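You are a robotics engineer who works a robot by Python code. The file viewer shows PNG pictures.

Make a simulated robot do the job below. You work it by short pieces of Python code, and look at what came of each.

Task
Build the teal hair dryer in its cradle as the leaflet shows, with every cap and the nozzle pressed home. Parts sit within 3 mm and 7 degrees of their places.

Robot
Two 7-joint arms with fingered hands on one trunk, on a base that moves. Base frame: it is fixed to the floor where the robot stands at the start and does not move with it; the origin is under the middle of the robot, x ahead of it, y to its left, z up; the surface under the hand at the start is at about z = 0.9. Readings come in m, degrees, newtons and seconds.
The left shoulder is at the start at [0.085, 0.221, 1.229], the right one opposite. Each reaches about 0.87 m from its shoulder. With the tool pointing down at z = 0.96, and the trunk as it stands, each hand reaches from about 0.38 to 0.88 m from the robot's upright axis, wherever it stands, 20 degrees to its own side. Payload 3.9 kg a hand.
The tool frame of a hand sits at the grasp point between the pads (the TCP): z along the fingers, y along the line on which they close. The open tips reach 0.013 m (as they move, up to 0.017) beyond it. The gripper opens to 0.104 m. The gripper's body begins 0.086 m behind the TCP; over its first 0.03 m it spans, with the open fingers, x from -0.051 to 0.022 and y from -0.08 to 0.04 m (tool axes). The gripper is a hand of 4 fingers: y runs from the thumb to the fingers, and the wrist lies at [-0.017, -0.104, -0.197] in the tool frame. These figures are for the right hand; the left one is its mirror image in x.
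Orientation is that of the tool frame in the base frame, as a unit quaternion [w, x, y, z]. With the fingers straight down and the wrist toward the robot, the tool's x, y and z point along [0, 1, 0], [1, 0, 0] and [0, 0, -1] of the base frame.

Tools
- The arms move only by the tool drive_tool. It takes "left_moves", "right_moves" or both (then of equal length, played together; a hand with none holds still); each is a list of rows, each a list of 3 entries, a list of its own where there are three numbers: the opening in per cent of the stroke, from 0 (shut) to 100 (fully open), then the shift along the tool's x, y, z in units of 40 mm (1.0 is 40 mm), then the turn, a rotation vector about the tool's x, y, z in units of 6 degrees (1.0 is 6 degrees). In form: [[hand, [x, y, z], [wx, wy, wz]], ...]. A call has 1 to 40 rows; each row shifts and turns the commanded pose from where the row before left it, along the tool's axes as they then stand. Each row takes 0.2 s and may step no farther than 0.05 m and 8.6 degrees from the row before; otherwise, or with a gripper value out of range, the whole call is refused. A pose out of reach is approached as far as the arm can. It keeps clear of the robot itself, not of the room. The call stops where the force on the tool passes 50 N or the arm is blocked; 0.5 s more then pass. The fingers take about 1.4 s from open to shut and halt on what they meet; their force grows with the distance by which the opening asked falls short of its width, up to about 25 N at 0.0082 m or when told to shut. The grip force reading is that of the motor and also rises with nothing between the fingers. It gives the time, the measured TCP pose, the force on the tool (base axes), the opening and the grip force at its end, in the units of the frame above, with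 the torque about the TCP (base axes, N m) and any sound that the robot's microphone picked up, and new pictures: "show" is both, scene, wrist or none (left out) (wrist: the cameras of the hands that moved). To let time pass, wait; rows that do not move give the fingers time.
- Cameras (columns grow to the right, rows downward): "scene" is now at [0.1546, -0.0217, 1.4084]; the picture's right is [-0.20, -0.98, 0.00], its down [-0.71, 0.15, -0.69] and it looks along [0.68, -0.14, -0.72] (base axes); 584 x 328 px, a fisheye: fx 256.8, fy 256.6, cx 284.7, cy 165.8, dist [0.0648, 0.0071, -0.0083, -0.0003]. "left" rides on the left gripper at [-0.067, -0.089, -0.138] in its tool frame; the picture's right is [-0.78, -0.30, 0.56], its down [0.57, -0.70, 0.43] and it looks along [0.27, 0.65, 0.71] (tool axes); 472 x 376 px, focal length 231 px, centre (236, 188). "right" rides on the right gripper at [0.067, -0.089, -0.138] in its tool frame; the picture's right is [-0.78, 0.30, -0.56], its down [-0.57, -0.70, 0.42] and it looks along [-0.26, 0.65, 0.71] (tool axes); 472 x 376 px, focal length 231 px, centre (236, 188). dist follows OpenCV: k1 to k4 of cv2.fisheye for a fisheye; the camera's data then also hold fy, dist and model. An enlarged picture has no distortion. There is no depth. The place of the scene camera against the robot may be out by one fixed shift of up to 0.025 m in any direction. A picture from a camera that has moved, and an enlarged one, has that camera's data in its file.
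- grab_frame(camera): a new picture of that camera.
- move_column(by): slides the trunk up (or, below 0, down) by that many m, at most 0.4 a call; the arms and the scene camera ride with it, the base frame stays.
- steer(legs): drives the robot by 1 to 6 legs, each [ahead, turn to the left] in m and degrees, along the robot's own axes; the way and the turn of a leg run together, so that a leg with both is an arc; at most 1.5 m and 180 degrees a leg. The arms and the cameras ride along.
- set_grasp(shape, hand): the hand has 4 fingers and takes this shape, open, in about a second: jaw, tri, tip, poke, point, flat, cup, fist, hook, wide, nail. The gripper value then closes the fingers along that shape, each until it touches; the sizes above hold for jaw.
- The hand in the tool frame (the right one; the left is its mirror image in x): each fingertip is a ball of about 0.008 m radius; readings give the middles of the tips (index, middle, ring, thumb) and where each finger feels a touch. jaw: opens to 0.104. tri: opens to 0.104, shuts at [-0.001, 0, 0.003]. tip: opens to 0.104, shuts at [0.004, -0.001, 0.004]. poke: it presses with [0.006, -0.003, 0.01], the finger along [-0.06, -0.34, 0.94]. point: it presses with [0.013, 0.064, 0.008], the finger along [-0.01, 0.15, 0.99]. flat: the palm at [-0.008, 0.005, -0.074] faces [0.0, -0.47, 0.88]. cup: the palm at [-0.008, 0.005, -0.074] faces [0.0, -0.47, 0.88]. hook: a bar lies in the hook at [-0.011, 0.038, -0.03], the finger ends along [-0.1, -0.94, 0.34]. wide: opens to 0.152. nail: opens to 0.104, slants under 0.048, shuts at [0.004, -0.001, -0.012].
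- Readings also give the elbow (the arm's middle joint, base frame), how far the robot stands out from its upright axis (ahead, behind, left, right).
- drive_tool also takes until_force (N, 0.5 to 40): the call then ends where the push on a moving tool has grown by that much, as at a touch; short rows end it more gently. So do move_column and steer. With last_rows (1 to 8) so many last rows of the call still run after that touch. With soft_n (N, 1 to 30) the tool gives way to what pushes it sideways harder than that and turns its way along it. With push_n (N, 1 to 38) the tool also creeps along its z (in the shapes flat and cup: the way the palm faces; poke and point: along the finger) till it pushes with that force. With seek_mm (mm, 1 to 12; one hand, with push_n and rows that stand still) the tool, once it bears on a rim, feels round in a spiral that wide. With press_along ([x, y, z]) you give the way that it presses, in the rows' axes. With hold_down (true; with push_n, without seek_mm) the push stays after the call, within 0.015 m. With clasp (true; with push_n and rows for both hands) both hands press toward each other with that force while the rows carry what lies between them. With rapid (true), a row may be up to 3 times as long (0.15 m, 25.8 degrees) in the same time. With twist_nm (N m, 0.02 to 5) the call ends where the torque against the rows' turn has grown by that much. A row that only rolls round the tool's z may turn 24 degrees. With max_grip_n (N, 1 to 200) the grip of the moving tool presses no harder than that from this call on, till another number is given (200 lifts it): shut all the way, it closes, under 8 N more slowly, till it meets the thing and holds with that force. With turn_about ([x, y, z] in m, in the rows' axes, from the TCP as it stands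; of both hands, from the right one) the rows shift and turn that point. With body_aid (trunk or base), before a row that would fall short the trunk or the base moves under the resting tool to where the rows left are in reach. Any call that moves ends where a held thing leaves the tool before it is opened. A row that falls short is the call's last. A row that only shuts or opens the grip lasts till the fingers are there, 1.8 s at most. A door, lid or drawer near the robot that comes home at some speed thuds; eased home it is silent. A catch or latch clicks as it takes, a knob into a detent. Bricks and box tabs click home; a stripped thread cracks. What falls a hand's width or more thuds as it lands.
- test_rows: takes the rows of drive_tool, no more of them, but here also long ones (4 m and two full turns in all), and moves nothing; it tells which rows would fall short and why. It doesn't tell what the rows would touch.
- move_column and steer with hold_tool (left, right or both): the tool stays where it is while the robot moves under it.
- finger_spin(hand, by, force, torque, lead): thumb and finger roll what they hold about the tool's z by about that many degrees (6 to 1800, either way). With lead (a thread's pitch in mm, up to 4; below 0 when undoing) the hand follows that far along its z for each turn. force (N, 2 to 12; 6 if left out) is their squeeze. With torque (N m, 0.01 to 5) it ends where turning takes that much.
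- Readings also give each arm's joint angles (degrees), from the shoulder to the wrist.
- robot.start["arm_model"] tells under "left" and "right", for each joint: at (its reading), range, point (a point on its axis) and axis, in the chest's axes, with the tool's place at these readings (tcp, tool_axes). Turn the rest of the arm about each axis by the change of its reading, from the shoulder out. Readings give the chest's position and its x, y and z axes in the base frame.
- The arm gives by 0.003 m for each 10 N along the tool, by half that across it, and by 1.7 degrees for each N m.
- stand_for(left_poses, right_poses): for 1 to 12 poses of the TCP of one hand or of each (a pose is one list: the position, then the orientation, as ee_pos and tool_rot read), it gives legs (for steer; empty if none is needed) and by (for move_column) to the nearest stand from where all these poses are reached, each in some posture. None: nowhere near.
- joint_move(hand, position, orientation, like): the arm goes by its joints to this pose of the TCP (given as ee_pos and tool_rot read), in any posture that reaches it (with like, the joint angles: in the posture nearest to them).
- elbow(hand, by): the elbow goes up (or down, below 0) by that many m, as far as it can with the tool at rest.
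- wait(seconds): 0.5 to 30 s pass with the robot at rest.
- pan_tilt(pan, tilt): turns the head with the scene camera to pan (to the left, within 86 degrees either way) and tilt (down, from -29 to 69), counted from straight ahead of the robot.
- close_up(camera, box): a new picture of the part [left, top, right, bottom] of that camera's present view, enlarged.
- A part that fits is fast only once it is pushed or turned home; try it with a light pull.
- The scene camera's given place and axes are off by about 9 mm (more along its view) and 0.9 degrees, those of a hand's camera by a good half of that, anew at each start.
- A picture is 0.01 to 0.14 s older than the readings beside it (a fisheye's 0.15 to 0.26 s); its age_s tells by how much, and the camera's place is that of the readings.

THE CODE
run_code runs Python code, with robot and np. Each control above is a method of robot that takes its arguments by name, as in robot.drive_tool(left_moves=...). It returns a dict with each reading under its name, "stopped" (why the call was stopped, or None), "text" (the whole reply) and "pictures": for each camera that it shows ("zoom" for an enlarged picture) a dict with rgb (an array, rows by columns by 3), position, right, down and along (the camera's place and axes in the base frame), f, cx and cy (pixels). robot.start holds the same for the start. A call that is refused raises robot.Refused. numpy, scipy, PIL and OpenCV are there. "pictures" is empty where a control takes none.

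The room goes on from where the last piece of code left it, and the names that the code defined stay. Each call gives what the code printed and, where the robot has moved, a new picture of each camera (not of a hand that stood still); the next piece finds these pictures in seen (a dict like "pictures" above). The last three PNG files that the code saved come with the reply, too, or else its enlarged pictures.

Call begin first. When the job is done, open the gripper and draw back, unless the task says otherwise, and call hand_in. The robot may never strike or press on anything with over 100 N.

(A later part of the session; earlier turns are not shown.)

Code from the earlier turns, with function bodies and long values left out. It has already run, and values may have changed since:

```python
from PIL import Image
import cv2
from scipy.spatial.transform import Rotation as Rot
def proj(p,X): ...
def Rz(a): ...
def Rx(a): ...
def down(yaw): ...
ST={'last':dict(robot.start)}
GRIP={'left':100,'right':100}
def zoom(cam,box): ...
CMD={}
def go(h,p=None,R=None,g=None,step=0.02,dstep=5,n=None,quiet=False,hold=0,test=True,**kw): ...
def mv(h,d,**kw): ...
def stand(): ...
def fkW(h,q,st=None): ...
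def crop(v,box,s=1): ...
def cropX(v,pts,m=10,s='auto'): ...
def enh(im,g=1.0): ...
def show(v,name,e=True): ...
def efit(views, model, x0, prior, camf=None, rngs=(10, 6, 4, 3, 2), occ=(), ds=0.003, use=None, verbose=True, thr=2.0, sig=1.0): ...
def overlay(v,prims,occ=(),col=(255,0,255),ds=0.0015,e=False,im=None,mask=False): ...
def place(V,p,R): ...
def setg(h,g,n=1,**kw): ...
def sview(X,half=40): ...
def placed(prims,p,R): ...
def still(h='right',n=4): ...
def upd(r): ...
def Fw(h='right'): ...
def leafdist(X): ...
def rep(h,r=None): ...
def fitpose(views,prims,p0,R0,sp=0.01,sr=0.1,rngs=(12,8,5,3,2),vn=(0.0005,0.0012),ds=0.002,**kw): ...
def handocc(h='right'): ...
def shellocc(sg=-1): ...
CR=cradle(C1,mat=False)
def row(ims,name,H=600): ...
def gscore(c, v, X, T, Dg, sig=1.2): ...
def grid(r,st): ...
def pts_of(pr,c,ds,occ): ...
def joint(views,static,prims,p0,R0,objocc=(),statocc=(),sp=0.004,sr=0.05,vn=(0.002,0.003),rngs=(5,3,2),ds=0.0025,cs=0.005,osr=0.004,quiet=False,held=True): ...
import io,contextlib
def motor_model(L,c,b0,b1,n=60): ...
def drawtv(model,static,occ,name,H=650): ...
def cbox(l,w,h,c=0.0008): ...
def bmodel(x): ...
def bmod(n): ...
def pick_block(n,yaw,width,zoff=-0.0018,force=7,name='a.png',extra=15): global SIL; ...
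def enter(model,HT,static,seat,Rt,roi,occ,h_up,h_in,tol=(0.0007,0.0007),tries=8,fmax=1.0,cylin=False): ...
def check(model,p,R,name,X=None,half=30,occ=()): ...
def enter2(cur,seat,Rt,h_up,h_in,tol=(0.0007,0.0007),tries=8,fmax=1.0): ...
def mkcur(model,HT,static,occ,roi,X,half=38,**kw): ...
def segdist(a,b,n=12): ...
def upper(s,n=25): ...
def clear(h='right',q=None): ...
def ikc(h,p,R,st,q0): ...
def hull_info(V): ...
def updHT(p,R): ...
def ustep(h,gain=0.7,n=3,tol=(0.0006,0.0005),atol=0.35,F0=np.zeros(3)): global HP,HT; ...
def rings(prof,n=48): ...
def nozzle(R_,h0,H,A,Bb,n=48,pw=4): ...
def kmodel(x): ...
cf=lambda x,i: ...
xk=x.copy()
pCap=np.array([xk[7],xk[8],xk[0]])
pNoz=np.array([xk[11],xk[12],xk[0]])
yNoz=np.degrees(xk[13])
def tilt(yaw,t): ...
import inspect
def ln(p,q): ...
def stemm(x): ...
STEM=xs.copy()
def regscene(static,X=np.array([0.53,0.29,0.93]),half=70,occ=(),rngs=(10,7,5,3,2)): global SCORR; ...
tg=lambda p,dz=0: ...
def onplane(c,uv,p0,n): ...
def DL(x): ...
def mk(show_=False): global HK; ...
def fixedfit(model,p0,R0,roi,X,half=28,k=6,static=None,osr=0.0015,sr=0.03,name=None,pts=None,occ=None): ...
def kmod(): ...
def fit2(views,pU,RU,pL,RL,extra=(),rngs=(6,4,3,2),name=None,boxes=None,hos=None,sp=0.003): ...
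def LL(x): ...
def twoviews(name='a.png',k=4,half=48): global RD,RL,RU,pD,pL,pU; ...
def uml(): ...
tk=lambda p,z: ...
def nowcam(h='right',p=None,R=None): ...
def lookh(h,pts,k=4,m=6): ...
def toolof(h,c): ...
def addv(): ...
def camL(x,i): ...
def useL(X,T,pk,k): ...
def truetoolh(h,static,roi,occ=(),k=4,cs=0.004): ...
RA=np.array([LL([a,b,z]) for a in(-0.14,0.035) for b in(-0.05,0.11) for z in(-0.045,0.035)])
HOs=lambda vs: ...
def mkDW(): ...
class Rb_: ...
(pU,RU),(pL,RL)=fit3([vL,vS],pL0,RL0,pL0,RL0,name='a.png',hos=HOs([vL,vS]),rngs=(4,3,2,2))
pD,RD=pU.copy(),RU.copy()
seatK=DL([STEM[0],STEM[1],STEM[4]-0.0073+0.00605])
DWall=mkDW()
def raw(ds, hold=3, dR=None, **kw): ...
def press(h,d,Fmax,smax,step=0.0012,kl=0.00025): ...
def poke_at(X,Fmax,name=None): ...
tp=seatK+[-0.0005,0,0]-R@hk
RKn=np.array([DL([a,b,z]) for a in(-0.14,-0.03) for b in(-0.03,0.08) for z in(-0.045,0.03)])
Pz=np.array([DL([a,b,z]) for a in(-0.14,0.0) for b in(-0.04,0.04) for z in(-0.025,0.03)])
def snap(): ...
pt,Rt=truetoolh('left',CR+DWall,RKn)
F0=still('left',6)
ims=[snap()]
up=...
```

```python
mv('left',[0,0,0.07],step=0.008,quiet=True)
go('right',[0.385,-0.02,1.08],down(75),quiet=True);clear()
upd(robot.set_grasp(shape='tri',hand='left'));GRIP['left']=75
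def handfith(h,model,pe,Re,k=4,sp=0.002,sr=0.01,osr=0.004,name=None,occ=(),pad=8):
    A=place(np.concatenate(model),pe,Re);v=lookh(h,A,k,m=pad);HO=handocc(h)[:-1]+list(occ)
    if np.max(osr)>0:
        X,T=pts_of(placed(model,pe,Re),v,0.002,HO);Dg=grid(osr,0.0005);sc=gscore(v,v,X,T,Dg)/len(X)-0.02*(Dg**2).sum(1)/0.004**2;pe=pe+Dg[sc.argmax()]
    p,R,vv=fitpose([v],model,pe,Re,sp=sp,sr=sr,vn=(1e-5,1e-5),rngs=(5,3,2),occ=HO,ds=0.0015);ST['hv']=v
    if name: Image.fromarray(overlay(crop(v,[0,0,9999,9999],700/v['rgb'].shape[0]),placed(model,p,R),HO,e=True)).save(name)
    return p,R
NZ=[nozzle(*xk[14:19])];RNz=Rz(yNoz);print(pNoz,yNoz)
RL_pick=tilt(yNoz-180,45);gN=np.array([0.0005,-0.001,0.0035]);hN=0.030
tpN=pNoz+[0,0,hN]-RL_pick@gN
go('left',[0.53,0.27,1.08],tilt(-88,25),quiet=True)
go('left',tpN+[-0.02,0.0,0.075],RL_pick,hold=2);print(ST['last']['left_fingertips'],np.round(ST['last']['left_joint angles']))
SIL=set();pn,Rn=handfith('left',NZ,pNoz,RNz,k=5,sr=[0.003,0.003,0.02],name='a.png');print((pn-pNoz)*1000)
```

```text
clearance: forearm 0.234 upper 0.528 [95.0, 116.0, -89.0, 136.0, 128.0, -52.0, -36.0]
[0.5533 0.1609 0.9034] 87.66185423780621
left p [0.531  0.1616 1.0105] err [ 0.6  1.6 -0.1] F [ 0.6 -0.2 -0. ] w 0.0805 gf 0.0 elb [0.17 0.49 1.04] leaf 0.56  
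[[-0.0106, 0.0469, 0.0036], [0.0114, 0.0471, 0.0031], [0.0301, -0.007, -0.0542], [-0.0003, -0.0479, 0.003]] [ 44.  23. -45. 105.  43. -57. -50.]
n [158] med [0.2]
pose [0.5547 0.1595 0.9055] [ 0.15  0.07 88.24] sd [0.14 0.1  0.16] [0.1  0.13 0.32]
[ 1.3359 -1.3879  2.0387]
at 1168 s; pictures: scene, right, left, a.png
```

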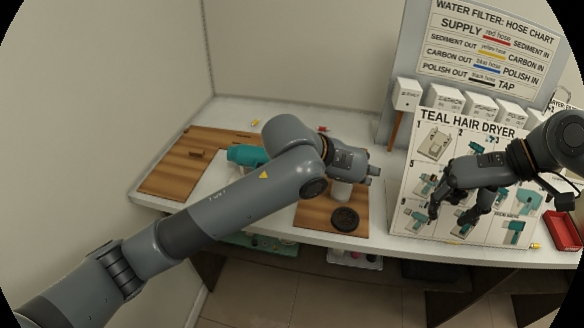

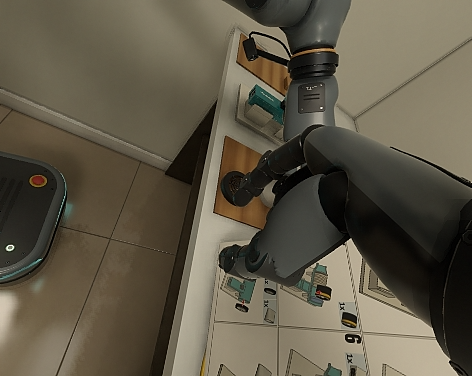

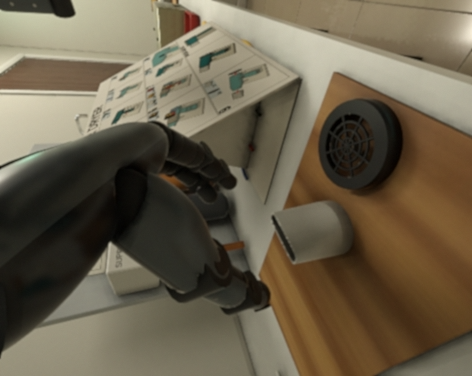

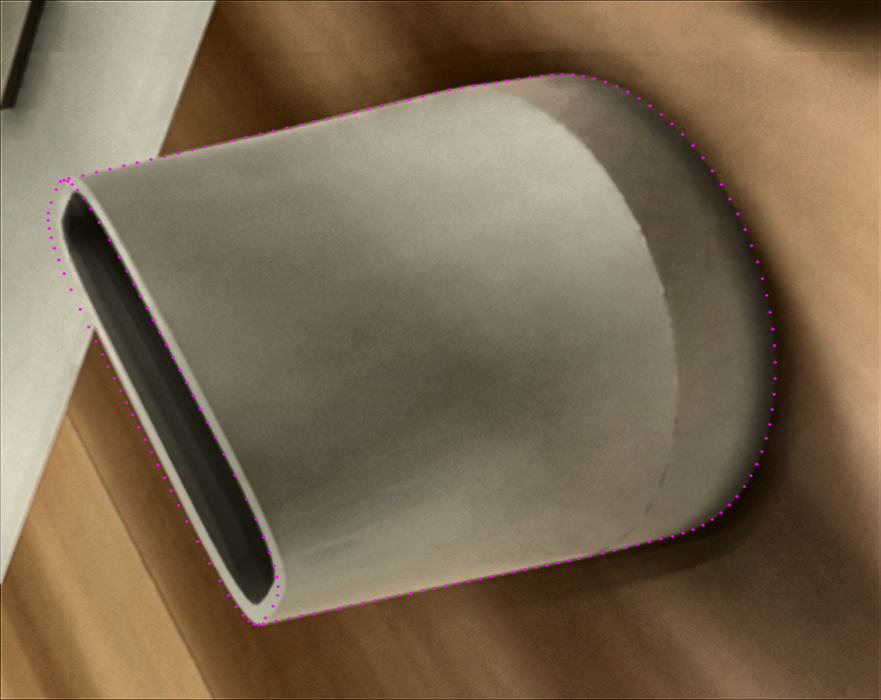

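```python
vN1=ST['hv'];pN1=(pn,Rn)
tg=lambda p:p+[0,0,hN]-RL_pick@gN
F0=still('left',4)
go('left',tg(pn)+[0,0,0.035],hold=2,step=0.008);SIL={0}
pn,Rn=handfith('left',NZ,pn,Rn,k=5,sr=[0.003,0.003,0.01],osr=0.003);print((pn-pNoz)*1000);vN2=ST['hv']
go('left',tg(pn)+[0,0,0.01],hold=3,step=0.005);print(Fw('left')-F0)
pn,Rn=handfith('left',NZ,pn,Rn,k=5,sr=[0.003,0.003,0.01],osr=0.003,name='a.png',pad=30);print((pn-pNoz)*1000)
show(sview(pNoz+[0,0,0.03],22),'b.png')
```

```text
left p [0.5519 0.1614 0.9723] err [ 0.2  2.8 -0.3] F [-0.5 -0.2 -0.2] w 0.0805 gf 0.1 elb [0.16 0.49 1.04] leaf 0.56  
n [133] med [0.3]
pose [0.5559 0.1589 0.9041] [ 0.17  0.04 87.86] sd [0.15 0.11 0.09] [0.1  0.14 0.28]
[ 2.5748 -2.0508  0.7168]
left p [0.5525 0.1589 0.946 ] err [-0.5  1.  -0.3] F [ 0.3 -0.1  0. ] w 0.0805 gf 0.1 elb [0.16 0.48 1.03] leaf 0.55  
[ 0.1277 -0.3069  0.23  ]
n [111] med [0.29]
pose [0.5562 0.16   0.906 ] [ 0.18 -0.05 88.21] sd [0.16 0.11 0.11] [0.12 0.14 0.4 ]
[ 2.9073 -0.877   2.6107]
at 1172 s; pictures: scene, left, a.png, b.png
```

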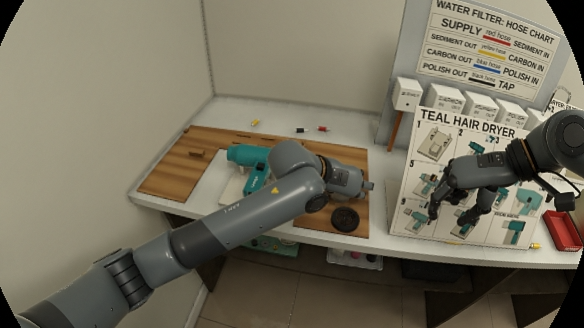

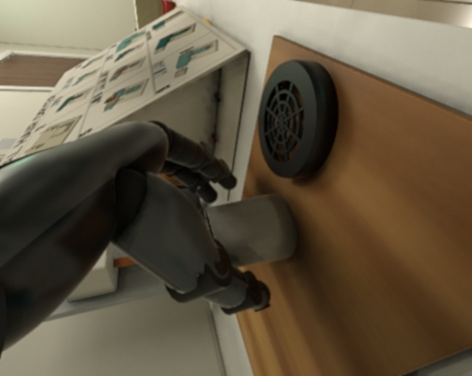

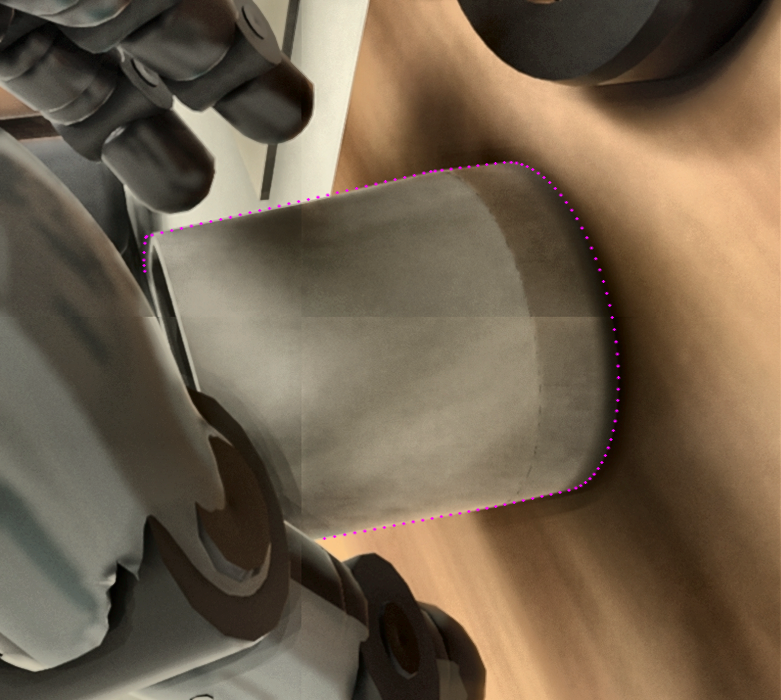

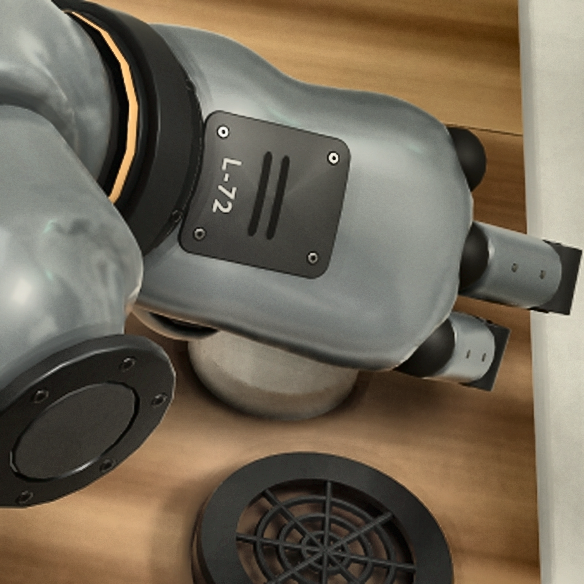

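```python
pn=pNoz+[0.0018,-0.0009,0.0015]
go('left',tg(pn),hold=3,step=0.003);print(Fw('left')-F0)
setg('left',56,max_grip_n=3);still('left');rep('left')
setg('left',0,max_grip_n=3);still('left');rep('left')
setg('left',0,max_grip_n=10);still('left');rep('left');print(ST['last']['left_fingertips'])
mv('left',[0,0,0.015],step=0.004,hold=3)
pn,Rn=handfith('left',NZ,pn+[0.001,0,0.015],Rn,k=5,sr=[0.05,0.05,0.05],osr=0.003,name='a.png',pad=30)
pt,Rt=CMD['left'];HN=(Rt.T@(pn-pt),Rt.T@Rn);print(HN[0])
```

```text
left p [0.5523 0.1594 0.9349] err [ 0.   0.3 -2.2] F [ 0.   0.2 -0.2] w 0.0805 gf 0.1 elb [0.15 0.48 1.03] leaf 0.56  
[-0.1718 -0.0083  0.04  ]
left p [0.5523 0.1593 0.9351] err [ 0.1  0.2 -2. ] F [-0.2  0.1 -0.1] w 0.0587 gf 0.0 elb [0.16 0.48 1.03] leaf 0.55  
left p [0.5523 0.1593 0.9351] err [ 0.1  0.2 -2. ] F [ 0.1  0.2 -0. ] w 0.0451 gf 3.4 elb [0.16 0.48 1.03] leaf 0.55 [[-0.0099, 0.0246, 0.0046], [0.0095, 0.0236, 0.001], None, [-0.0016, -0.0259, 0.002]] 
left p [0.5523 0.1593 0.9352] err [ 0.1  0.2 -1.9] F [-0.1 -0.2  0.2] w 0.0434 gf 9.7 elb [0.16 0.48 1.03] leaf 0.55 [[-0.0095, 0.0247, 0.0046], [0.01, 0.0226, 0.0016], None, [-0.0014, -0.0261, 0.0018]] 
[[-0.0096, 0.0296, 0.0043], [0.011, 0.0285, 0.0043], [0.0294, -0.005, -0.064], [0.0, -0.032, 0.0026]]
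left p [0.5523 0.161  0.9524] err [-0.   1.9  0.3] F [-0.1  0.   0.1] w 0.0434 gf 9.9 elb [0.16 0.48 1.03] leaf 0.55 [[-0.0083, 0.024, 0.0051], [0.0092, 0.0226, 0.0019], None, [-0.001, -0.0253, 0.0013]] 
n [86] med [0.17]
pose [0.5562 0.1594 0.9216] [-1.74 -0.23 88.65] sd [0.28 0.2  0.3 ] [0.38 0.47 1.09]
[-0.0188 -0.0004  0.0243]
at 1181 s; pictures: scene, left, a.png
```

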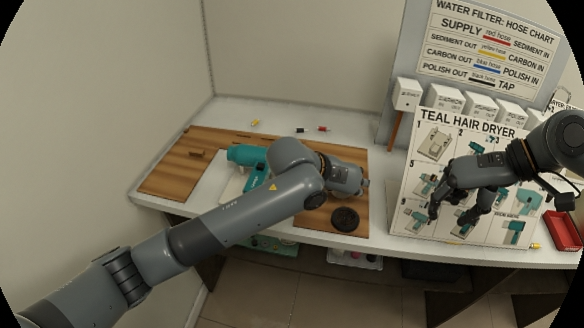

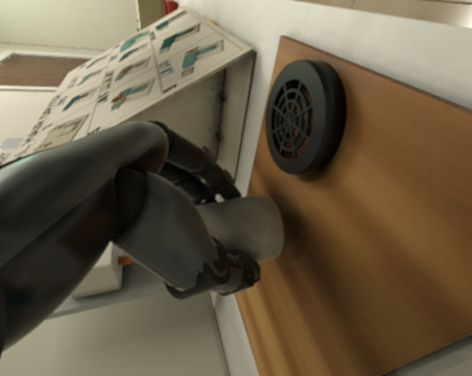

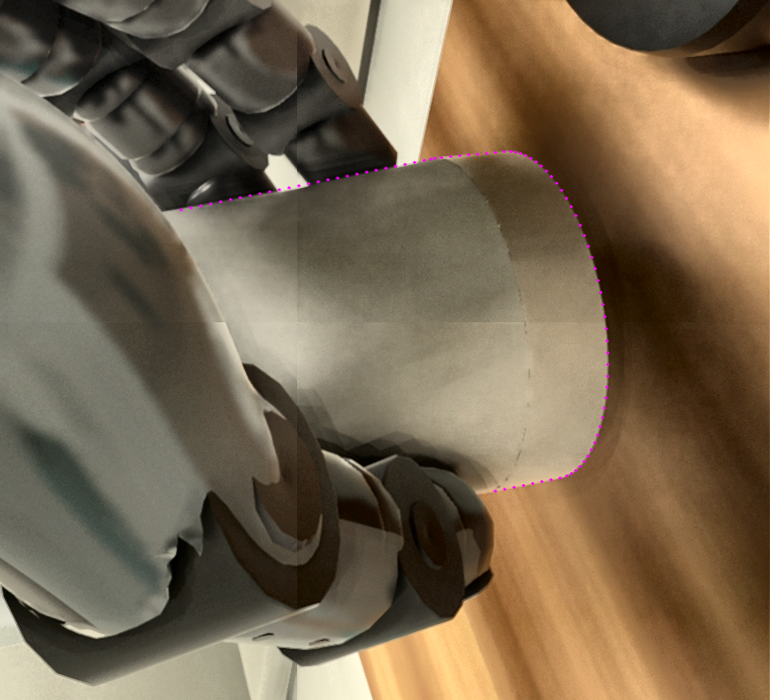

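```python
def tf(p,R,HP):
    Rt=R@HP[1].T;return p-Rt@HP[0],Rt
def fh(h,HP):
    pt,Rt=CMD[h];return pt+Rt@HP[0],Rt@HP[1]
go('left',[0.54,0.17,1.07],quiet=True,step=0.015)
go('left',[0.53,0.36,1.09],tilt(-45,0),quiet=True,step=0.015,dstep=4);rep('left')
RNt=RD@np.array([[-1,0,0],[0,0,1],[0,1,0.]]);print(np.linalg.det(RNt))
pt,Rt=tf(np.array([0.57,0.45,1.05]),RNt,HN);print(Rt.round(2),tilt(1.3,-45).round(2))
go('left',pt,Rt,step=0.015,dstep=4,hold=2);print(fkW('left',ST['last']['left_joint angles'])[2].round(2))
go('right',[0.46,0.17,1.08],down(70),g=80,quiet=True);clear()
go('right',[0.54,0.23,1.04],tilt(60,0)@Rx(-15),quiet=True,hold=2);clear();rep('right')
pe,Re=fh('left',HN);A=place(NZ[0],pe,Re)
vR=lookh('right',A,6,m=12);vS=sview(pe+[0,0.02,0],16);vL=lookh('left',A,5,m=12)
row([overlay(v,placed(NZ,pe,Re),e=True,ds=0.004) for v in(vR,vS,vL)],'a.png',600)
```

```text
left p [0.5292 0.3608 1.0896] err [-0.8  0.8 -0.4] F [-0.6 -0.6 -0.4] w 0.0434 gf 9.9 elb [0.18 0.54 1.1 ] leaf 0.61 [[-0.0079, 0.0237, 0.0051], [0.0084, 0.0231, 0.0021], None, [-0.0005, -0.0267, 0.0025]] 
1.0
[[-0.01  1.    0.02]
 [ 0.69  0.02 -0.72]
 [-0.73  0.01 -0.69]] [[-0.02  1.    0.02]
 [ 0.71  0.02 -0.71]
 [-0.71  0.   -0.71]]
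left p [0.5691 0.4834 1.0517] err [-0.6  2.9 -1.4] F [-0.3  0.3 -0.2] w 0.0431 gf 9.9 elb [0.14 0.55 1.05] leaf 0.62 [[-0.0098, 0.0242, 0.0052], [0.0091, 0.0233, 0.0023], None, [-0.0006, -0.0263, 0.0023]] 
[[-0.04  0.32  1.22]
 [-0.04  0.39  1.23]
 [ 0.01  0.44  1.17]
 [ 0.14  0.55  1.05]
 [ 0.25  0.57  1.09]
 [ 0.46  0.64  1.17]
 [ 0.49  0.6   1.14]]
 clearance: forearm 0.184 upper 0.401 [98.0, 77.0, -90.0, 122.0, 104.0, -42.0, 2.0]
 clearance: forearm 0.135 upper 0.347 [90.0, 66.0, -95.0, 111.0, 74.0, -21.0, 27.0]
right p [0.543  0.23   1.0408] err [ 3.  -0.   0.8] F [ 0.2  0.2 -0. ] w 0.0849 gf 0.0 elb [ 0.29 -0.19  1.3 ] leaf 0.35
at 1196 s; pictures: scene, right, left, a.png
```

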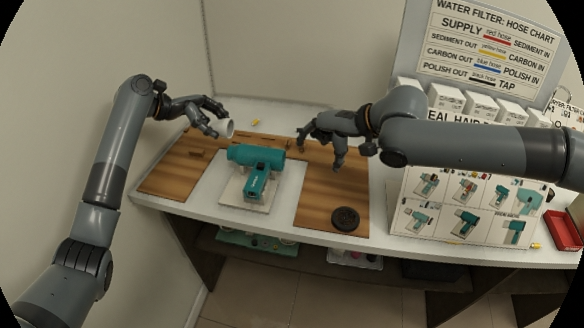

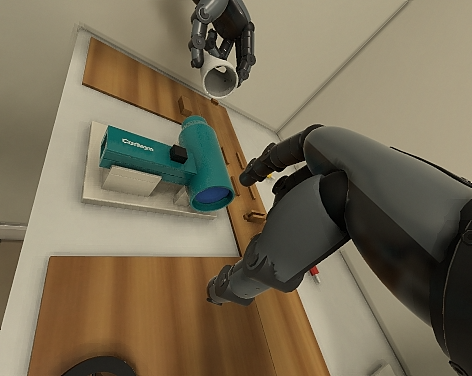

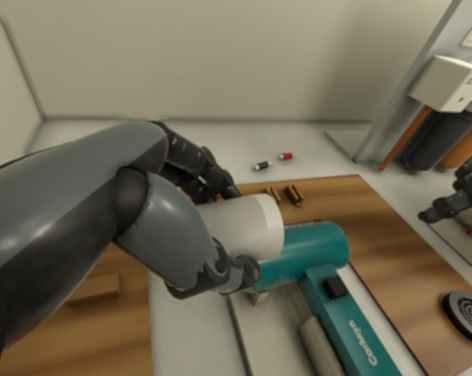

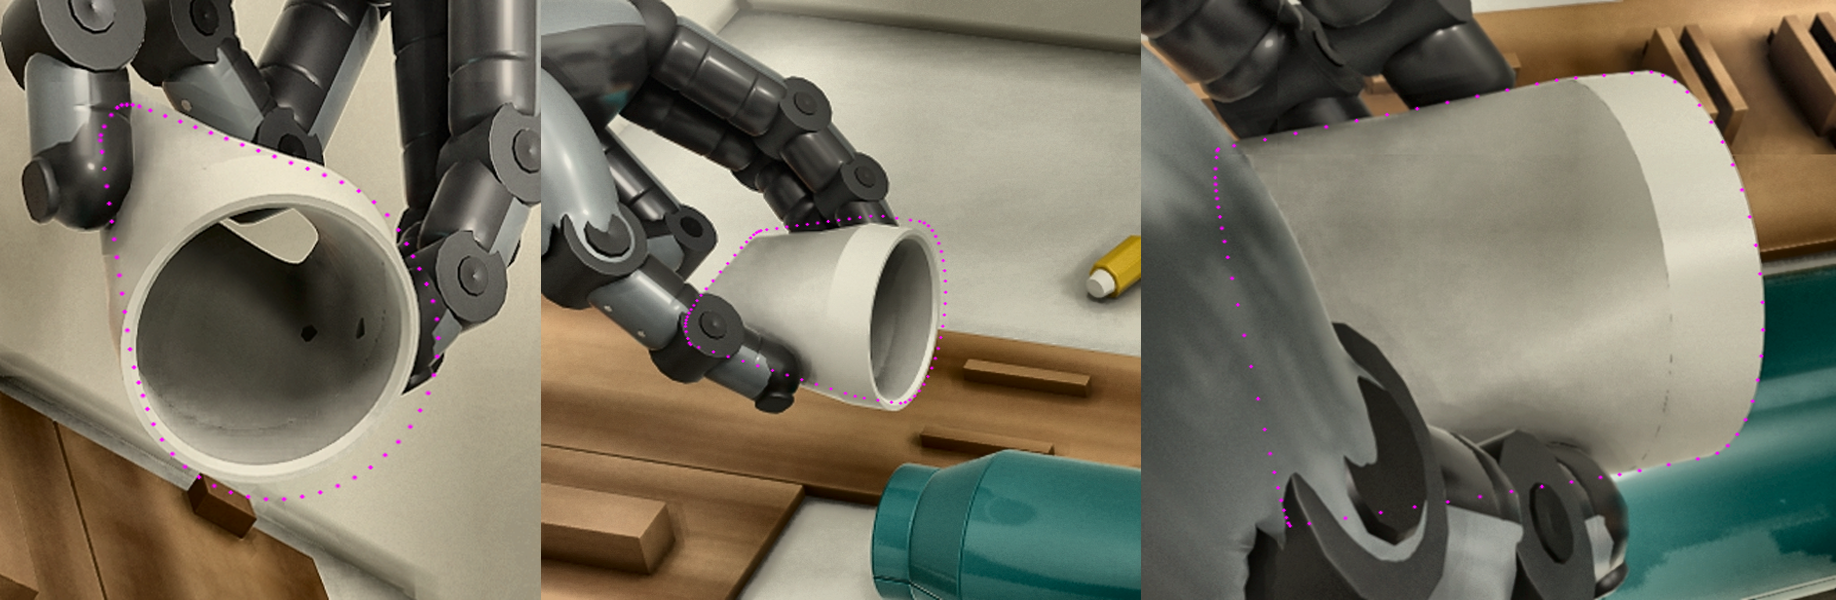

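```python
src=inspect.getsource(joint).replace('def joint','def jointh').replace("HO=handocc();Ao","Ao").replace("hos=[HO[:-1] if v['cam']=='right' else HO for v in views]","hos=HOs(views)")
i0=src.index("    if views[0]['cam']=='right':");i1=src.index("    def draw(");src=src[:i0]+src[i1:];exec(src)
vR=lookh('right',np.r_[RA,A],4);vS=sview(DL([-0.03,0.04,0.03]),48);vL=lookh('left',np.r_[RA,A],4)
SIL=set();ex=placed(NZ,pe,Re)
(pU,RU),(pL,RL)=fit3([vR,vS,vL],pU,RU,pL,RL,name='b.png',hos=HOs([vR,vS,vL]),rngs=(5,3,2,2),extra=ex)
pD,RD=pU.copy(),RU.copy();seatK=DL([STEM[0],STEM[1],STEM[4]-0.0073+0.00605]);DWall=mkDW()
pn,Rn,dr=jointh([vL,vR,vS],CR+DWall,NZ,pe,Re,objocc=NZ,sp=0.004,sr=0.04,osr=0.005,rngs=(6,4,3,2));dr('a.png',A,H=600)
pt,Rt=toolof('left',ST['vv'][0]);HN2=(Rt.T@(pn-pt),Rt.T@Rn);print(HN[0],HN2[0],(pt-CMD['left'][0])*1000,np.degrees(Rot.from_matrix(Rn@RNt.T).as_rotvec()))
```

```text
[(0, 0, 588, 0.46), (0, 1, 493, 0.23), (0, 2, 164, 0.49), (1, 0, 521, 0.71), (1, 1, 504, 0.33), (1, 2, 219, 0.43), (2, 0, 212, 0.54), (2, 1, 257, 0.38), (2, 2, 70, 0.96)]
U [-0.37 -1.12  0.49] [ 0.51 -0.25 -0.5 ]
L [-0.19 -1.    0.49] [ 0.51 -0.25 -0.15]
U-L at rear,nose,handle end [array([-0.5, -0.1,  0. ]), array([ 0.5, -0.1,  0. ]), array([-0.2,  0.7,  0. ])]
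[('0s', 524, 591, 0.63), ('0o', 86, 86, 0.2), ('1s', 1115, 1182, 0.39), ('1o', 161, 178, 0.3), ('2s', 1110, 1214, 0.54), ('2o', 179, 184, 0.33)] cam [[0.5, 2.7, -1.2, 0.1, 0.2, -0.1], [2.5, -0.9, -0.0, -0.1, 0.2, -0.1], [-1.6, 1.4, 1.4, 0.0, -0.1, -0.1]]
 pose [0.57   0.4525 1.0482] [  88.95   -1.19 -178.87] sd [0.12 0.14 0.09] [0.16 0.44 0.19]
[-0.0188 -0.0004  0.0243] [-0.0188 -0.0002  0.0245] [-0.1075  2.607  -1.5566] [0.7694 0.9465 0.0978]
at 1196 s; pictures: none, as the robot has not moved
```

```python
HN=HN2
def AX(x):
    x=np.array(x,float);return 0.5*(pU+RU@x+pL+RL@x)
RAx=Rot.from_matrix([RU,RL]).mean().as_matrix();RNt=RAx@np.array([[-1,0,0],[0,0,1],[0,1,0.]])
pt,Rt=tf(AX([0,0.1078+0.025,0]),RNt,HN)
go('left',pt+[0,0,0.06],Rt,quiet=True,step=0.01);go('left',pt+[0,-0.002,0.001],step=0.01,quiet=True)
mv('left',RAx@[0,-0.015,0],step=0.005,hold=2);print(fkW('left',ST['last']['left_joint angles'])[2][5].round(3))
go('right',[0.585,0.32,1.06],tilt(60,0)@Rx(-5),g=100,quiet=True,hold=2);clear()
RNo=np.array([AX([a,b,z]) for a in(-0.07,0.035) for b in(0.0,0.16) for z in(-0.045,0.035)])
def mn(name=None,use=('left','right','scene')):
    global HN
    pe,Re=fh('left',HN);A=place(NZ[0],pe,Re)
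    vs=[lookh(h,np.r_[RNo,A],4) for h in use if h!='scene']+([sview(AX([-0.03,0.06,0]),40)] if 'scene' in use else [])
    with contextlib.redirect_stdout(io.StringIO()):
        pn,Rn,dr=jointh(vs,CR+DWall,NZ,pe,Re,objocc=NZ,sp=0.003,sr=0.02,osr=0.002,rngs=(5,3,2))
    e=RAx.T@(pn-AX([0,0.1078,0]));er=np.degrees(Rot.from_matrix(RAx.T@Rn@RNt.T@RAx).as_rotvec());pt,Rt=toolof('left',ST['vv'][0])
    print('nozzle a,b,z',(e*1000).round(2),'rot',er.round(1),'inhand',((Rt.T@(pn-pt)-HN[0])*1000).round(1))
    if name: dr(name,np.r_[A,[AX([a,0.07,z]) for a in(-0.03,0.03) for z in(-0.03,0.03)]],H=480)
    return e,er
e,er=mn('a.png')
```

```text
left p [0.5869 0.5152 0.9565] err [-0.5  0.7 -1.6] F [ 0.3  0.5 -0.2] w 0.0431 gf 10.3 elb [0.15 0.54 1.05] leaf 0.61 [[-0.0091, 0.0233, 0.0052], [0.0091, 0.0229, 0.0014], None, [-0.0012, -0.026, 0.0024]] 
[0.473 0.667 1.074]
 clearance: forearm 0.187 upper 0.313 [96.0, 42.0, -90.0, 83.0, 96.0, -37.0, 12.0]
nozzle a,b,z [-0.49  9.49 -0.34] rot [ 0.3 -1.   0. ] inhand [ 0.  -0.1  0.2]
at 1212 s; pictures: scene, right, left, a.png
```

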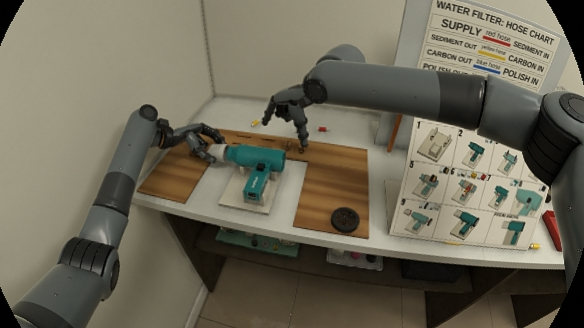

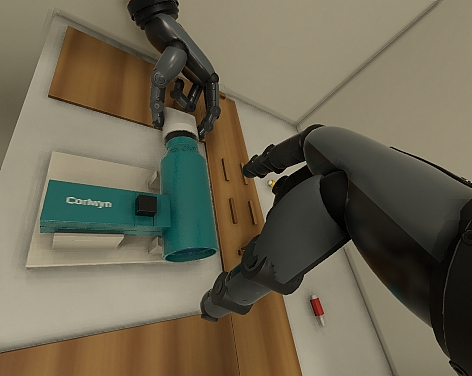

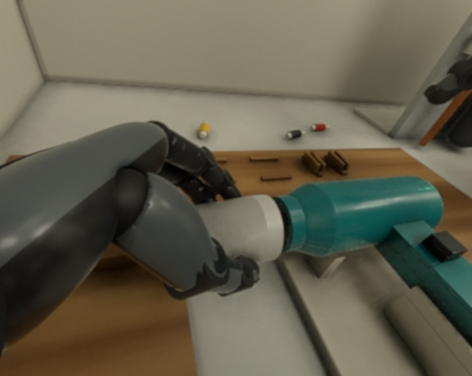

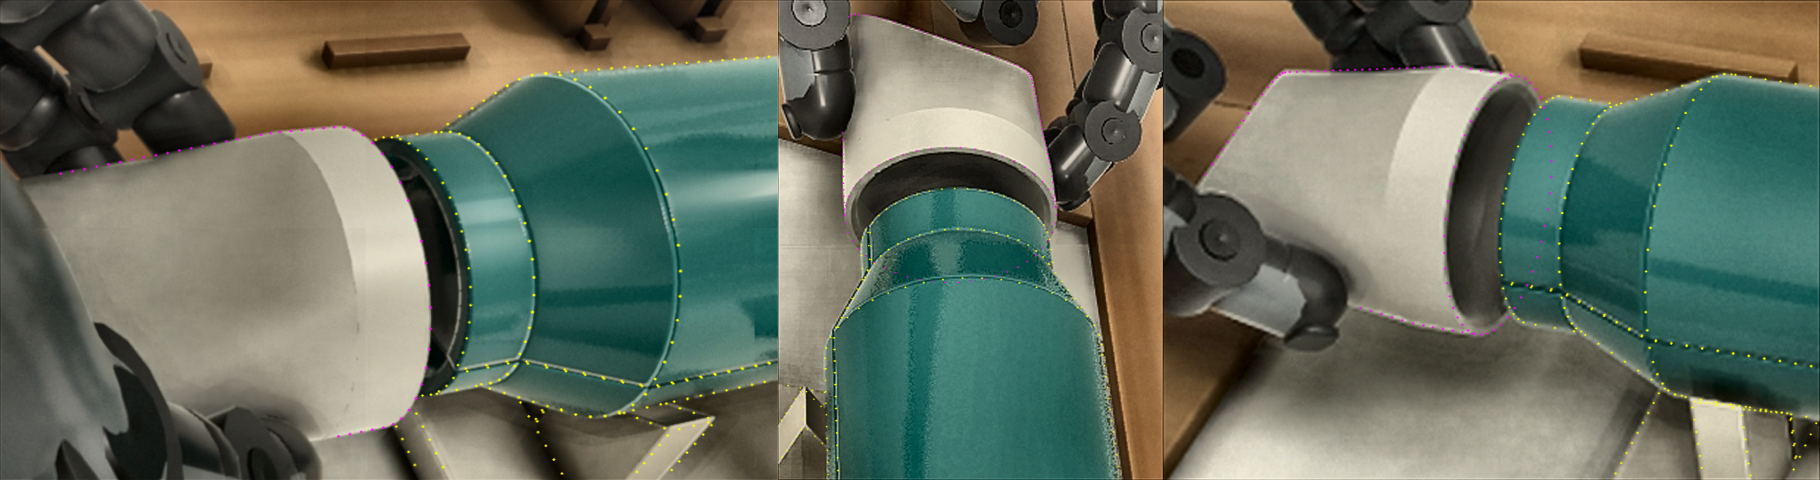

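```python
def mn(name=None,use=('left','right','scene')):
    pe,Re=fh('left',HN);A=place(NZ[0],pe,Re)
    vs=[lookh(h,np.r_[RNo,A],4) for h in use if h!='scene']+([sview(AX([-0.03,0.06,0]),40)] if 'scene' in use else [])
    with contextlib.redirect_stdout(io.StringIO()):
        pn,Rn,dr=jointh(vs,CR+DWall,NZ,pe,Re,objocc=NZ,statocc=placed(shellocc(1),pU,RU)+placed(shellocc(-1),pL,RL),sp=0.003,sr=0.02,osr=0.002,rngs=(5,3,2))
    e=RAx.T@(pn-AX([0,0.1078,0]));er=np.degrees(Rot.from_matrix(RAx.T@Rn@RNt.T@RAx).as_rotvec());pt,Rt=toolof('left',ST['vv'][0])
    print('nozzle a,b,z',(e*1000).round(2),'rot',er.round(1),'inhand',((Rt.T@(pn-pt)-HN[0])*1000).round(1));ST['noz']=(pn,Rn)
    if name: dr(name,np.r_[A,[AX([a,0.07,z]) for a in(-0.03,0.03) for z in(-0.03,0.03)]],H=480)
    return e,er
F0L=still('left',6)
raw({'left':RAx@[0.0003,-0.004,0.0003]},hold=0);raw({'left':RAx@[0,-0.003,0]});e,er=mn()
for it in range(8):
    c=np.array([-e[0],0,-e[2]]);c=np.where(abs(c)>0.0003,c*0.7,0)
    raw({'left':RAx@(c+[0,-0.0015,0])});F=RAx.T@(Fw('left')-F0L);print('F',F.round(1));e,er=mn('a.png')
    if F[1]>1.0 or np.hypot(F[0],F[2])>1.5 or e[1]<-0.007: break
```

```text
nozzle a,b,z [-0.48  2.42 -0.36] rot [ 0.7 -1.3 -0.2] inhand [ 0.1 -0.6 -0.2]
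F [-0.2 -0.  -0.2]
nozzle a,b,z [ 0.38  1.68 -0.13] rot [ 1.4 -1.4  0.4] inhand [0.6 0.1 0.4]
F [-0.2  0.2  0.2]
nozzle a,b,z [-0.1   0.1  -1.23] rot [ 1.4 -1.1 -0. ] inhand [ 0.3 -0.1  0.3]
F [-0.   0.1 -0.4]
nozzle a,b,z [-0.35 -1.9  -0.14] rot [ 1.9 -1.2 -0. ] inhand [ 0.4 -0.1  0.4]
F [-0.2 -0.2  0. ]
nozzle a,b,z [ 0.14 -2.66  0.08] rot [ 2.9 -1.2 -0. ] inhand [ 0.7 -0.4  0.2]
F [-0.4 -0.3 -0.1]
nozzle a,b,z [ 0.49 -4.43 -0.33] rot [ 3.  -1.3  0.1] inhand [ 0.7 -0.4  0.3]
F [-0.2 -0.  -0.3]
nozzle a,b,z [ 0.41 -5.12 -0.14] rot [ 3.6 -1.2  0.2] inhand [ 1.  -0.3  0.6]
F [ 0.1  0.4 -0.2]
nozzle a,b,z [-0.31 -6.85 -0.14] rot [ 2.8 -1.3  0.2] inhand [ 0.7 -0.2  0.4]
F [ 0.1 -0.2 -0.3]
nozzle a,b,z [ 0.32 -8.14 -0.61] rot [ 2.8 -1.3  0.2] inhand [ 0.7 -0.2  0.5]
at 1326 s; pictures: scene, left, a.png
```

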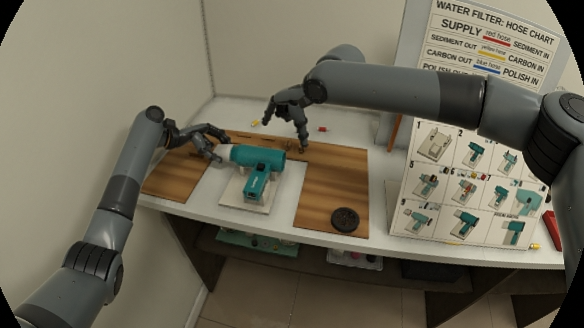

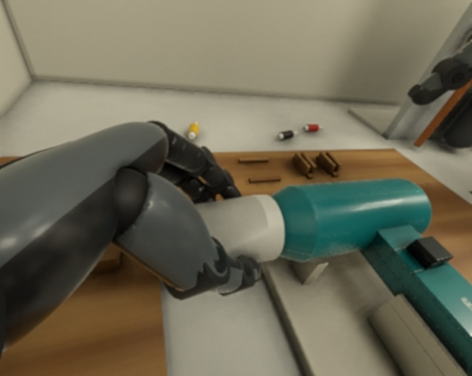

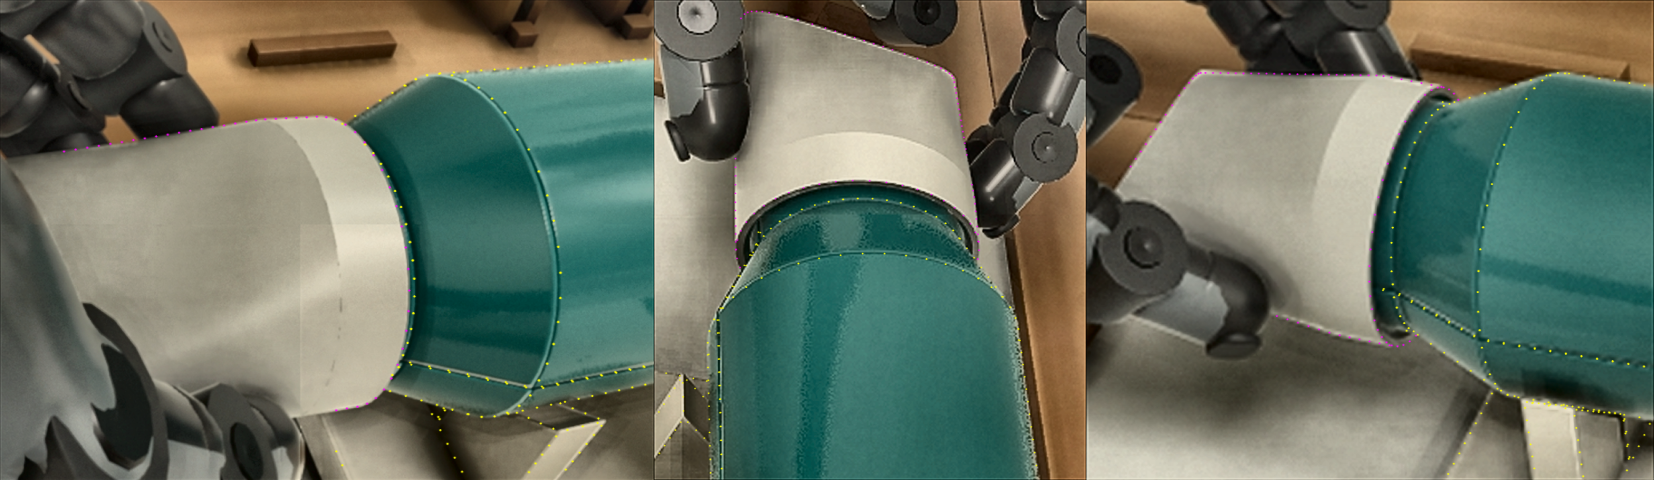

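```python
def rotabout(h,c,rvec_deg,d=np.zeros(3),hold=3):
    dR=Rot.from_rotvec(np.radians(rvec_deg)).as_matrix();p,R=CMD[h];return raw({h:c+dR@(p-c)-p+d},dR={h:dR},hold=hold)
pn,Rn=ST['noz'];c=pn+Rn@[0,0,0.004]
rotabout('left',c,RAx@[-2.4,1.1,0],RAx@[0,0,0.0003]);print((RAx.T@(Fw('left')-F0L)).round(1))
pt,Rt=CMD['left']
for it in range(6):
    raw({'left':RAx@[0,-0.001,0]});F=RAx.T@(Fw('left')-F0L);print('F',F.round(1))
    if F[1]>1.0 or np.hypot(F[0],F[2])>1.5: break
HN=(HN[0]+[0.0007,-0.0002,0.0005],HN[1]@Rx(-2.2))
e,er=mn('a.png');rep('left')
```

```text
[-0.5 -0.  -0.2]
F [-0.1  0.1 -0.2]
F [-0.2 -0.4 -0.2]
F [-0.2 -0.  -0. ]
F [-0.4  0.6 -0.4]
F [ 0.5  2.1 -0.3]
nozzle a,b,z [ -0.27 -12.27   0.33] rot [-0.2 -0.3 -0.1] inhand [ 0.1 -0.2 -0.7]
left p [0.5891 0.4925 0.9555] err [ 0.8  1.8 -3.3] F [ 0.5  2.2 -0.4] w 0.0429 gf 9.9 elb [0.15 0.53 1.05] leaf 0.60 [[-0.0096, 0.0239, 0.0045], [0.0083, 0.0232, 0.0019], None, [-0.0015, -0.0251, 0.0026]]
at 1345 s; pictures: scene, left, a.png
```

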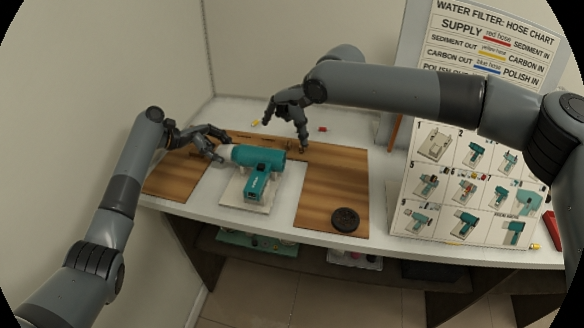

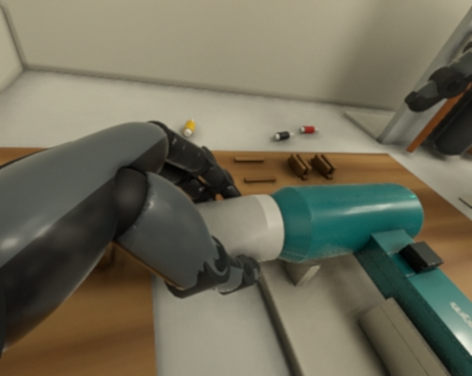

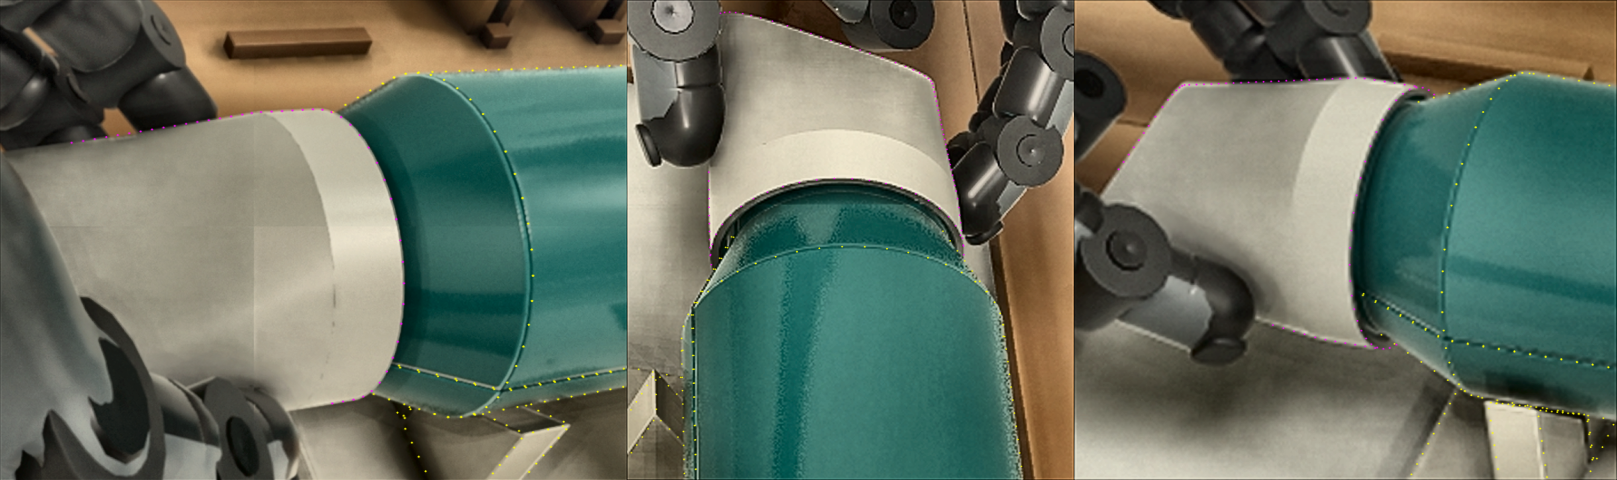

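```python
raw({'left':RAx@[0,0.0008,0]});print((RAx.T@(Fw('left')-F0L)).round(1))
CP=[rings([(0.0342,0),(0.0342,0.0113),(0.0330,0.0125)])]
gC=np.array([0.0056,-0.0014,0.0036]);RC_pick=tilt(82,-40)@Rz(6.7)
tgC=lambda p,h=0.0105:p+[0,0,h]-RC_pick@gC
q,e_,c_,pts=ikc('right',tgC(pCap),RC_pick,stand(),ST['last']['right_joint angles']);print(q.round(),e_,c_,pts[3].round(2),pts[5].round(2))
q2,e_,c_,pts=ikc('right',AX([0,-0.05,0]),tilt(1.3,50)@Rz(6.7),stand(),q);print(q2.round(),e_,c_,pts[3].round(2),pts[5].round(2))
go('right',[0.52,0.22,1.05],tilt(75,-20),g=85,quiet=True);clear()
go('right',tgC(pCap)+[0,0,0.06],RC_pick,hold=2);clear();print(ST['last']['right_fingertips'])
SIL=set();pc,Rc=handfith('right',CP,pCap,np.eye(3),k=5,sr=[0.003,0.003,0.003],name='a.png');print((pc-pCap)*1000)
```

```text
[ 0.9  3.  -0.5]
[ 50.  72. -84. 125.  -3. -37.  35.] 7.76467067718099e-06 0.14916362888561532 [ 0.23 -0.26  1.18] [0.34 0.05 1.07]
[ 44.  31. -51.  88.  29. -41.  96.] 1.4943416627124862e-07 0.11951621163607962 [ 0.26 -0.11  1.06] [0.49 0.16 1.08]
 clearance: forearm 0.189 upper 0.366 [100.0, 64.0, -100.0, 116.0, 72.0, -34.0, 14.0]
right p [0.4791 0.1401 0.9828] err [ 1.6 -2.2  2.4] F [-0.1 -0.1  0. ] w 0.09 gf 0.0 elb [ 0.24 -0.26  1.25] leaf 0.37  
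 clearance: forearm 0.178 upper 0.371 [72.0, 80.0, -98.0, 132.0, 5.0, -36.0, 40.0]
[[0.0107, 0.051, 0.0044], [-0.0113, -0.0032, -0.0451], [-0.0308, -0.0073, -0.0541], [0.0002, -0.0532, 0.0037]]
n [163] med [0.39]
pose [0.4741 0.1431 0.9028] [ 0.06 -0.19  0.02] sd [0.18 0.08 0.15] [0.11 0.11 0.17]
[-1.1951  1.2044 -0.6435]
at 1354 s; pictures: scene, right, a.png
```

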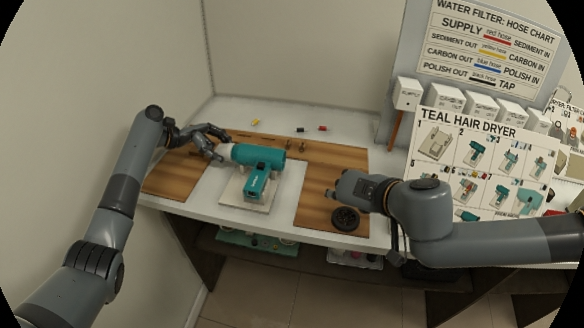

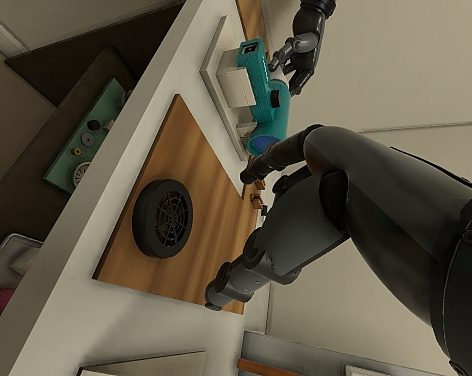

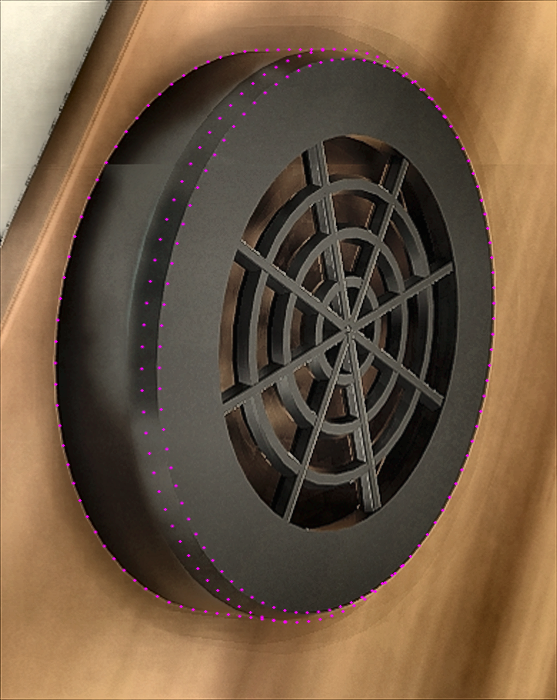

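```python
vC1=ST['hv'];c=crop(vC1,[0,0,9999,9999],700/vC1['rgb'].shape[0])
for uv in[(318,143),(405,157),(452,268),(444,403),(376,510),(288,522),(222,411),(238,242),(348,329)]:
    X=onplane(c,uv,pc+[0,0,0.0122],np.array([0,0,1.]))-pc;print((X*1000).round(1),round(np.degrees(np.arctan2(X[1],X[0])),1))
x0=np.r_[pc,0.0102,0.033,0.0125]
xc,sd=efit([vC1],lambda x,i:[place(rings([(0.0342,0),(0.0342,x[3]),(x[4],x[5])]),x[:3],np.eye(3))],x0,lambda x:(x-x0)/0.002,rngs=(4,3,2),ds=0.002);print(xc,sd)
T=np.array([0.485,-0.13,0.945]);best=[]
for yaw in(20,35,50,65):
    for t in(-40,-20,0):
        for v_ in(-0.05,-0.12,-0.18):
            for u_ in(0.36,0.40):
                p=np.array([u_,v_,1.0]);R=tilt(yaw,t);cc=nowcam('right',p,R);uv=proj(cc,T[None])[0]
                if 20<uv[0]<200 and 30<uv[1]<340 or (uv[0]<400 and 20<uv[1]<95):
                    q,e_,c_,pts=ikc('right',p,R,stand(),ST['last']['right_joint angles'])
                    if e_<1e-3: best.append((round(np.linalg.norm(cc['position']-T),3),yaw,t,u_,v_,uv.round(),round(c_,2),q.round()))
for b in sorted(best,key=lambda b:b[0])[:8]: print(b)
```

```text
[-17.7  15.9  12.2] 138.0
[-1.3 23.8 12.2] 93.2
[16.2 16.9 12.2] 46.1
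[24.1  0.8 12.2] 1.8
[ 16.8 -16.6  12.2] -44.8
[  0.8 -23.7  12.2] -88.0
[-16.5 -17.3  12.2] -133.6
[-24.   -0.7  12.2] -178.4
[-0.6 -0.1 12.2] -172.5
n [146] med [0.26]
[0.4746 0.1433 0.9022 0.0093 0.0333 0.0125] [0.0003 0.0001 0.0003 0.0008 0.0001 0.0001]
at 1354 s; pictures: none, as the robot has not moved
```

```python
raw({'left':RAx@[0,0.001,0]});print((RAx.T@(Fw('left')-F0L)).round(1))
Rl=tilt(80,-35);q=ST['last']['right_joint angles']
for p in([0.41,0.12,1.04],[0.41,-0.03,1.03],[0.42,-0.15,1.03],[0.42,-0.25,1.03]):
    q,e_,c_,pts=ikc('right',p,Rl,stand(),q);print(p,q.round(),round(e_,4),round(c_,2),round(leafdist(p),3),proj(nowcam('right',p,Rl),np.array([[0.485,-0.04,0.945],[0.485,-0.14,0.945],[0.485,-0.24,0.945]])).round().tolist())
```

```text
[ 1.3  2.6 -0.5]
[0.41, 0.12, 1.04] [ 126.   86. -146.  143.   10.  -25.   50.] 0.0102 0.24 0.14 [[128.0, 431.0], [46.0, 653.0], [-132.0, 1137.0]]
[0.41, -0.03, 1.03] [ 32. 128. -62. 143.  -1.   2.  45.] 0.0 0.25 0.106 [[198.0, 258.0], [162.0, 362.0], [102.0, 534.0]]
[0.42, -0.15, 1.03] [ 43. 134. -82. 132.   9.  21.  26.] 0.0 0.24 0.097 [[224.0, 172.0], [200.0, 238.0], [165.0, 336.0]]
[0.42, -0.25, 1.03] [ 42. 134. -88. 117.  11.  36.  20.] 0.0 0.24 0.097 [[242.0, 124.0], [224.0, 172.0], [200.0, 238.0]]
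at 1355 s; pictures: scene
```

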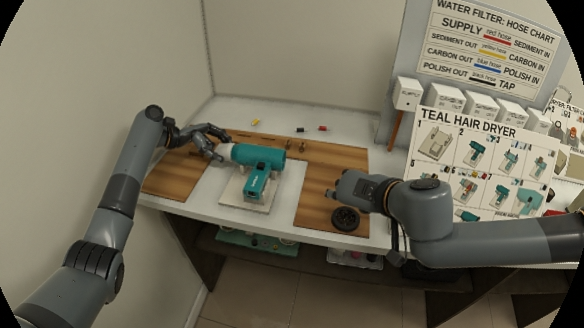

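```python
raw({'left':RAx@[0.0006,0.001,0]});print((RAx.T@(Fw('left')-F0L)).round(1))
go('right',[0.49,0.16,1.06],tilt(78,-10),quiet=True);go('right',[0.405,0.02,1.07],down(70),g=40,hold=2,quiet=True);clear()
f=robot.grab_frame(camera='right')['pictures']['right'];Image.fromarray(cv2.resize(f['rgb'],None,fx=2,fy=2,interpolation=cv2.INTER_CUBIC)).save('a.png')
z=zoom('right',[195,295,274,358]);Image.fromarray(cv2.resize(enh(z['rgb']),None,fx=2.2,fy=2.2,interpolation=cv2.INTER_CUBIC)).save('b.png')
```

```text
[ 0.3  0.8 -0.6]
 clearance: forearm 0.214 upper 0.509 [104.0, 108.0, -101.0, 135.0, 118.0, -46.0, -22.0]
at 1361 s; pictures: scene, right, a.png, b.png
```

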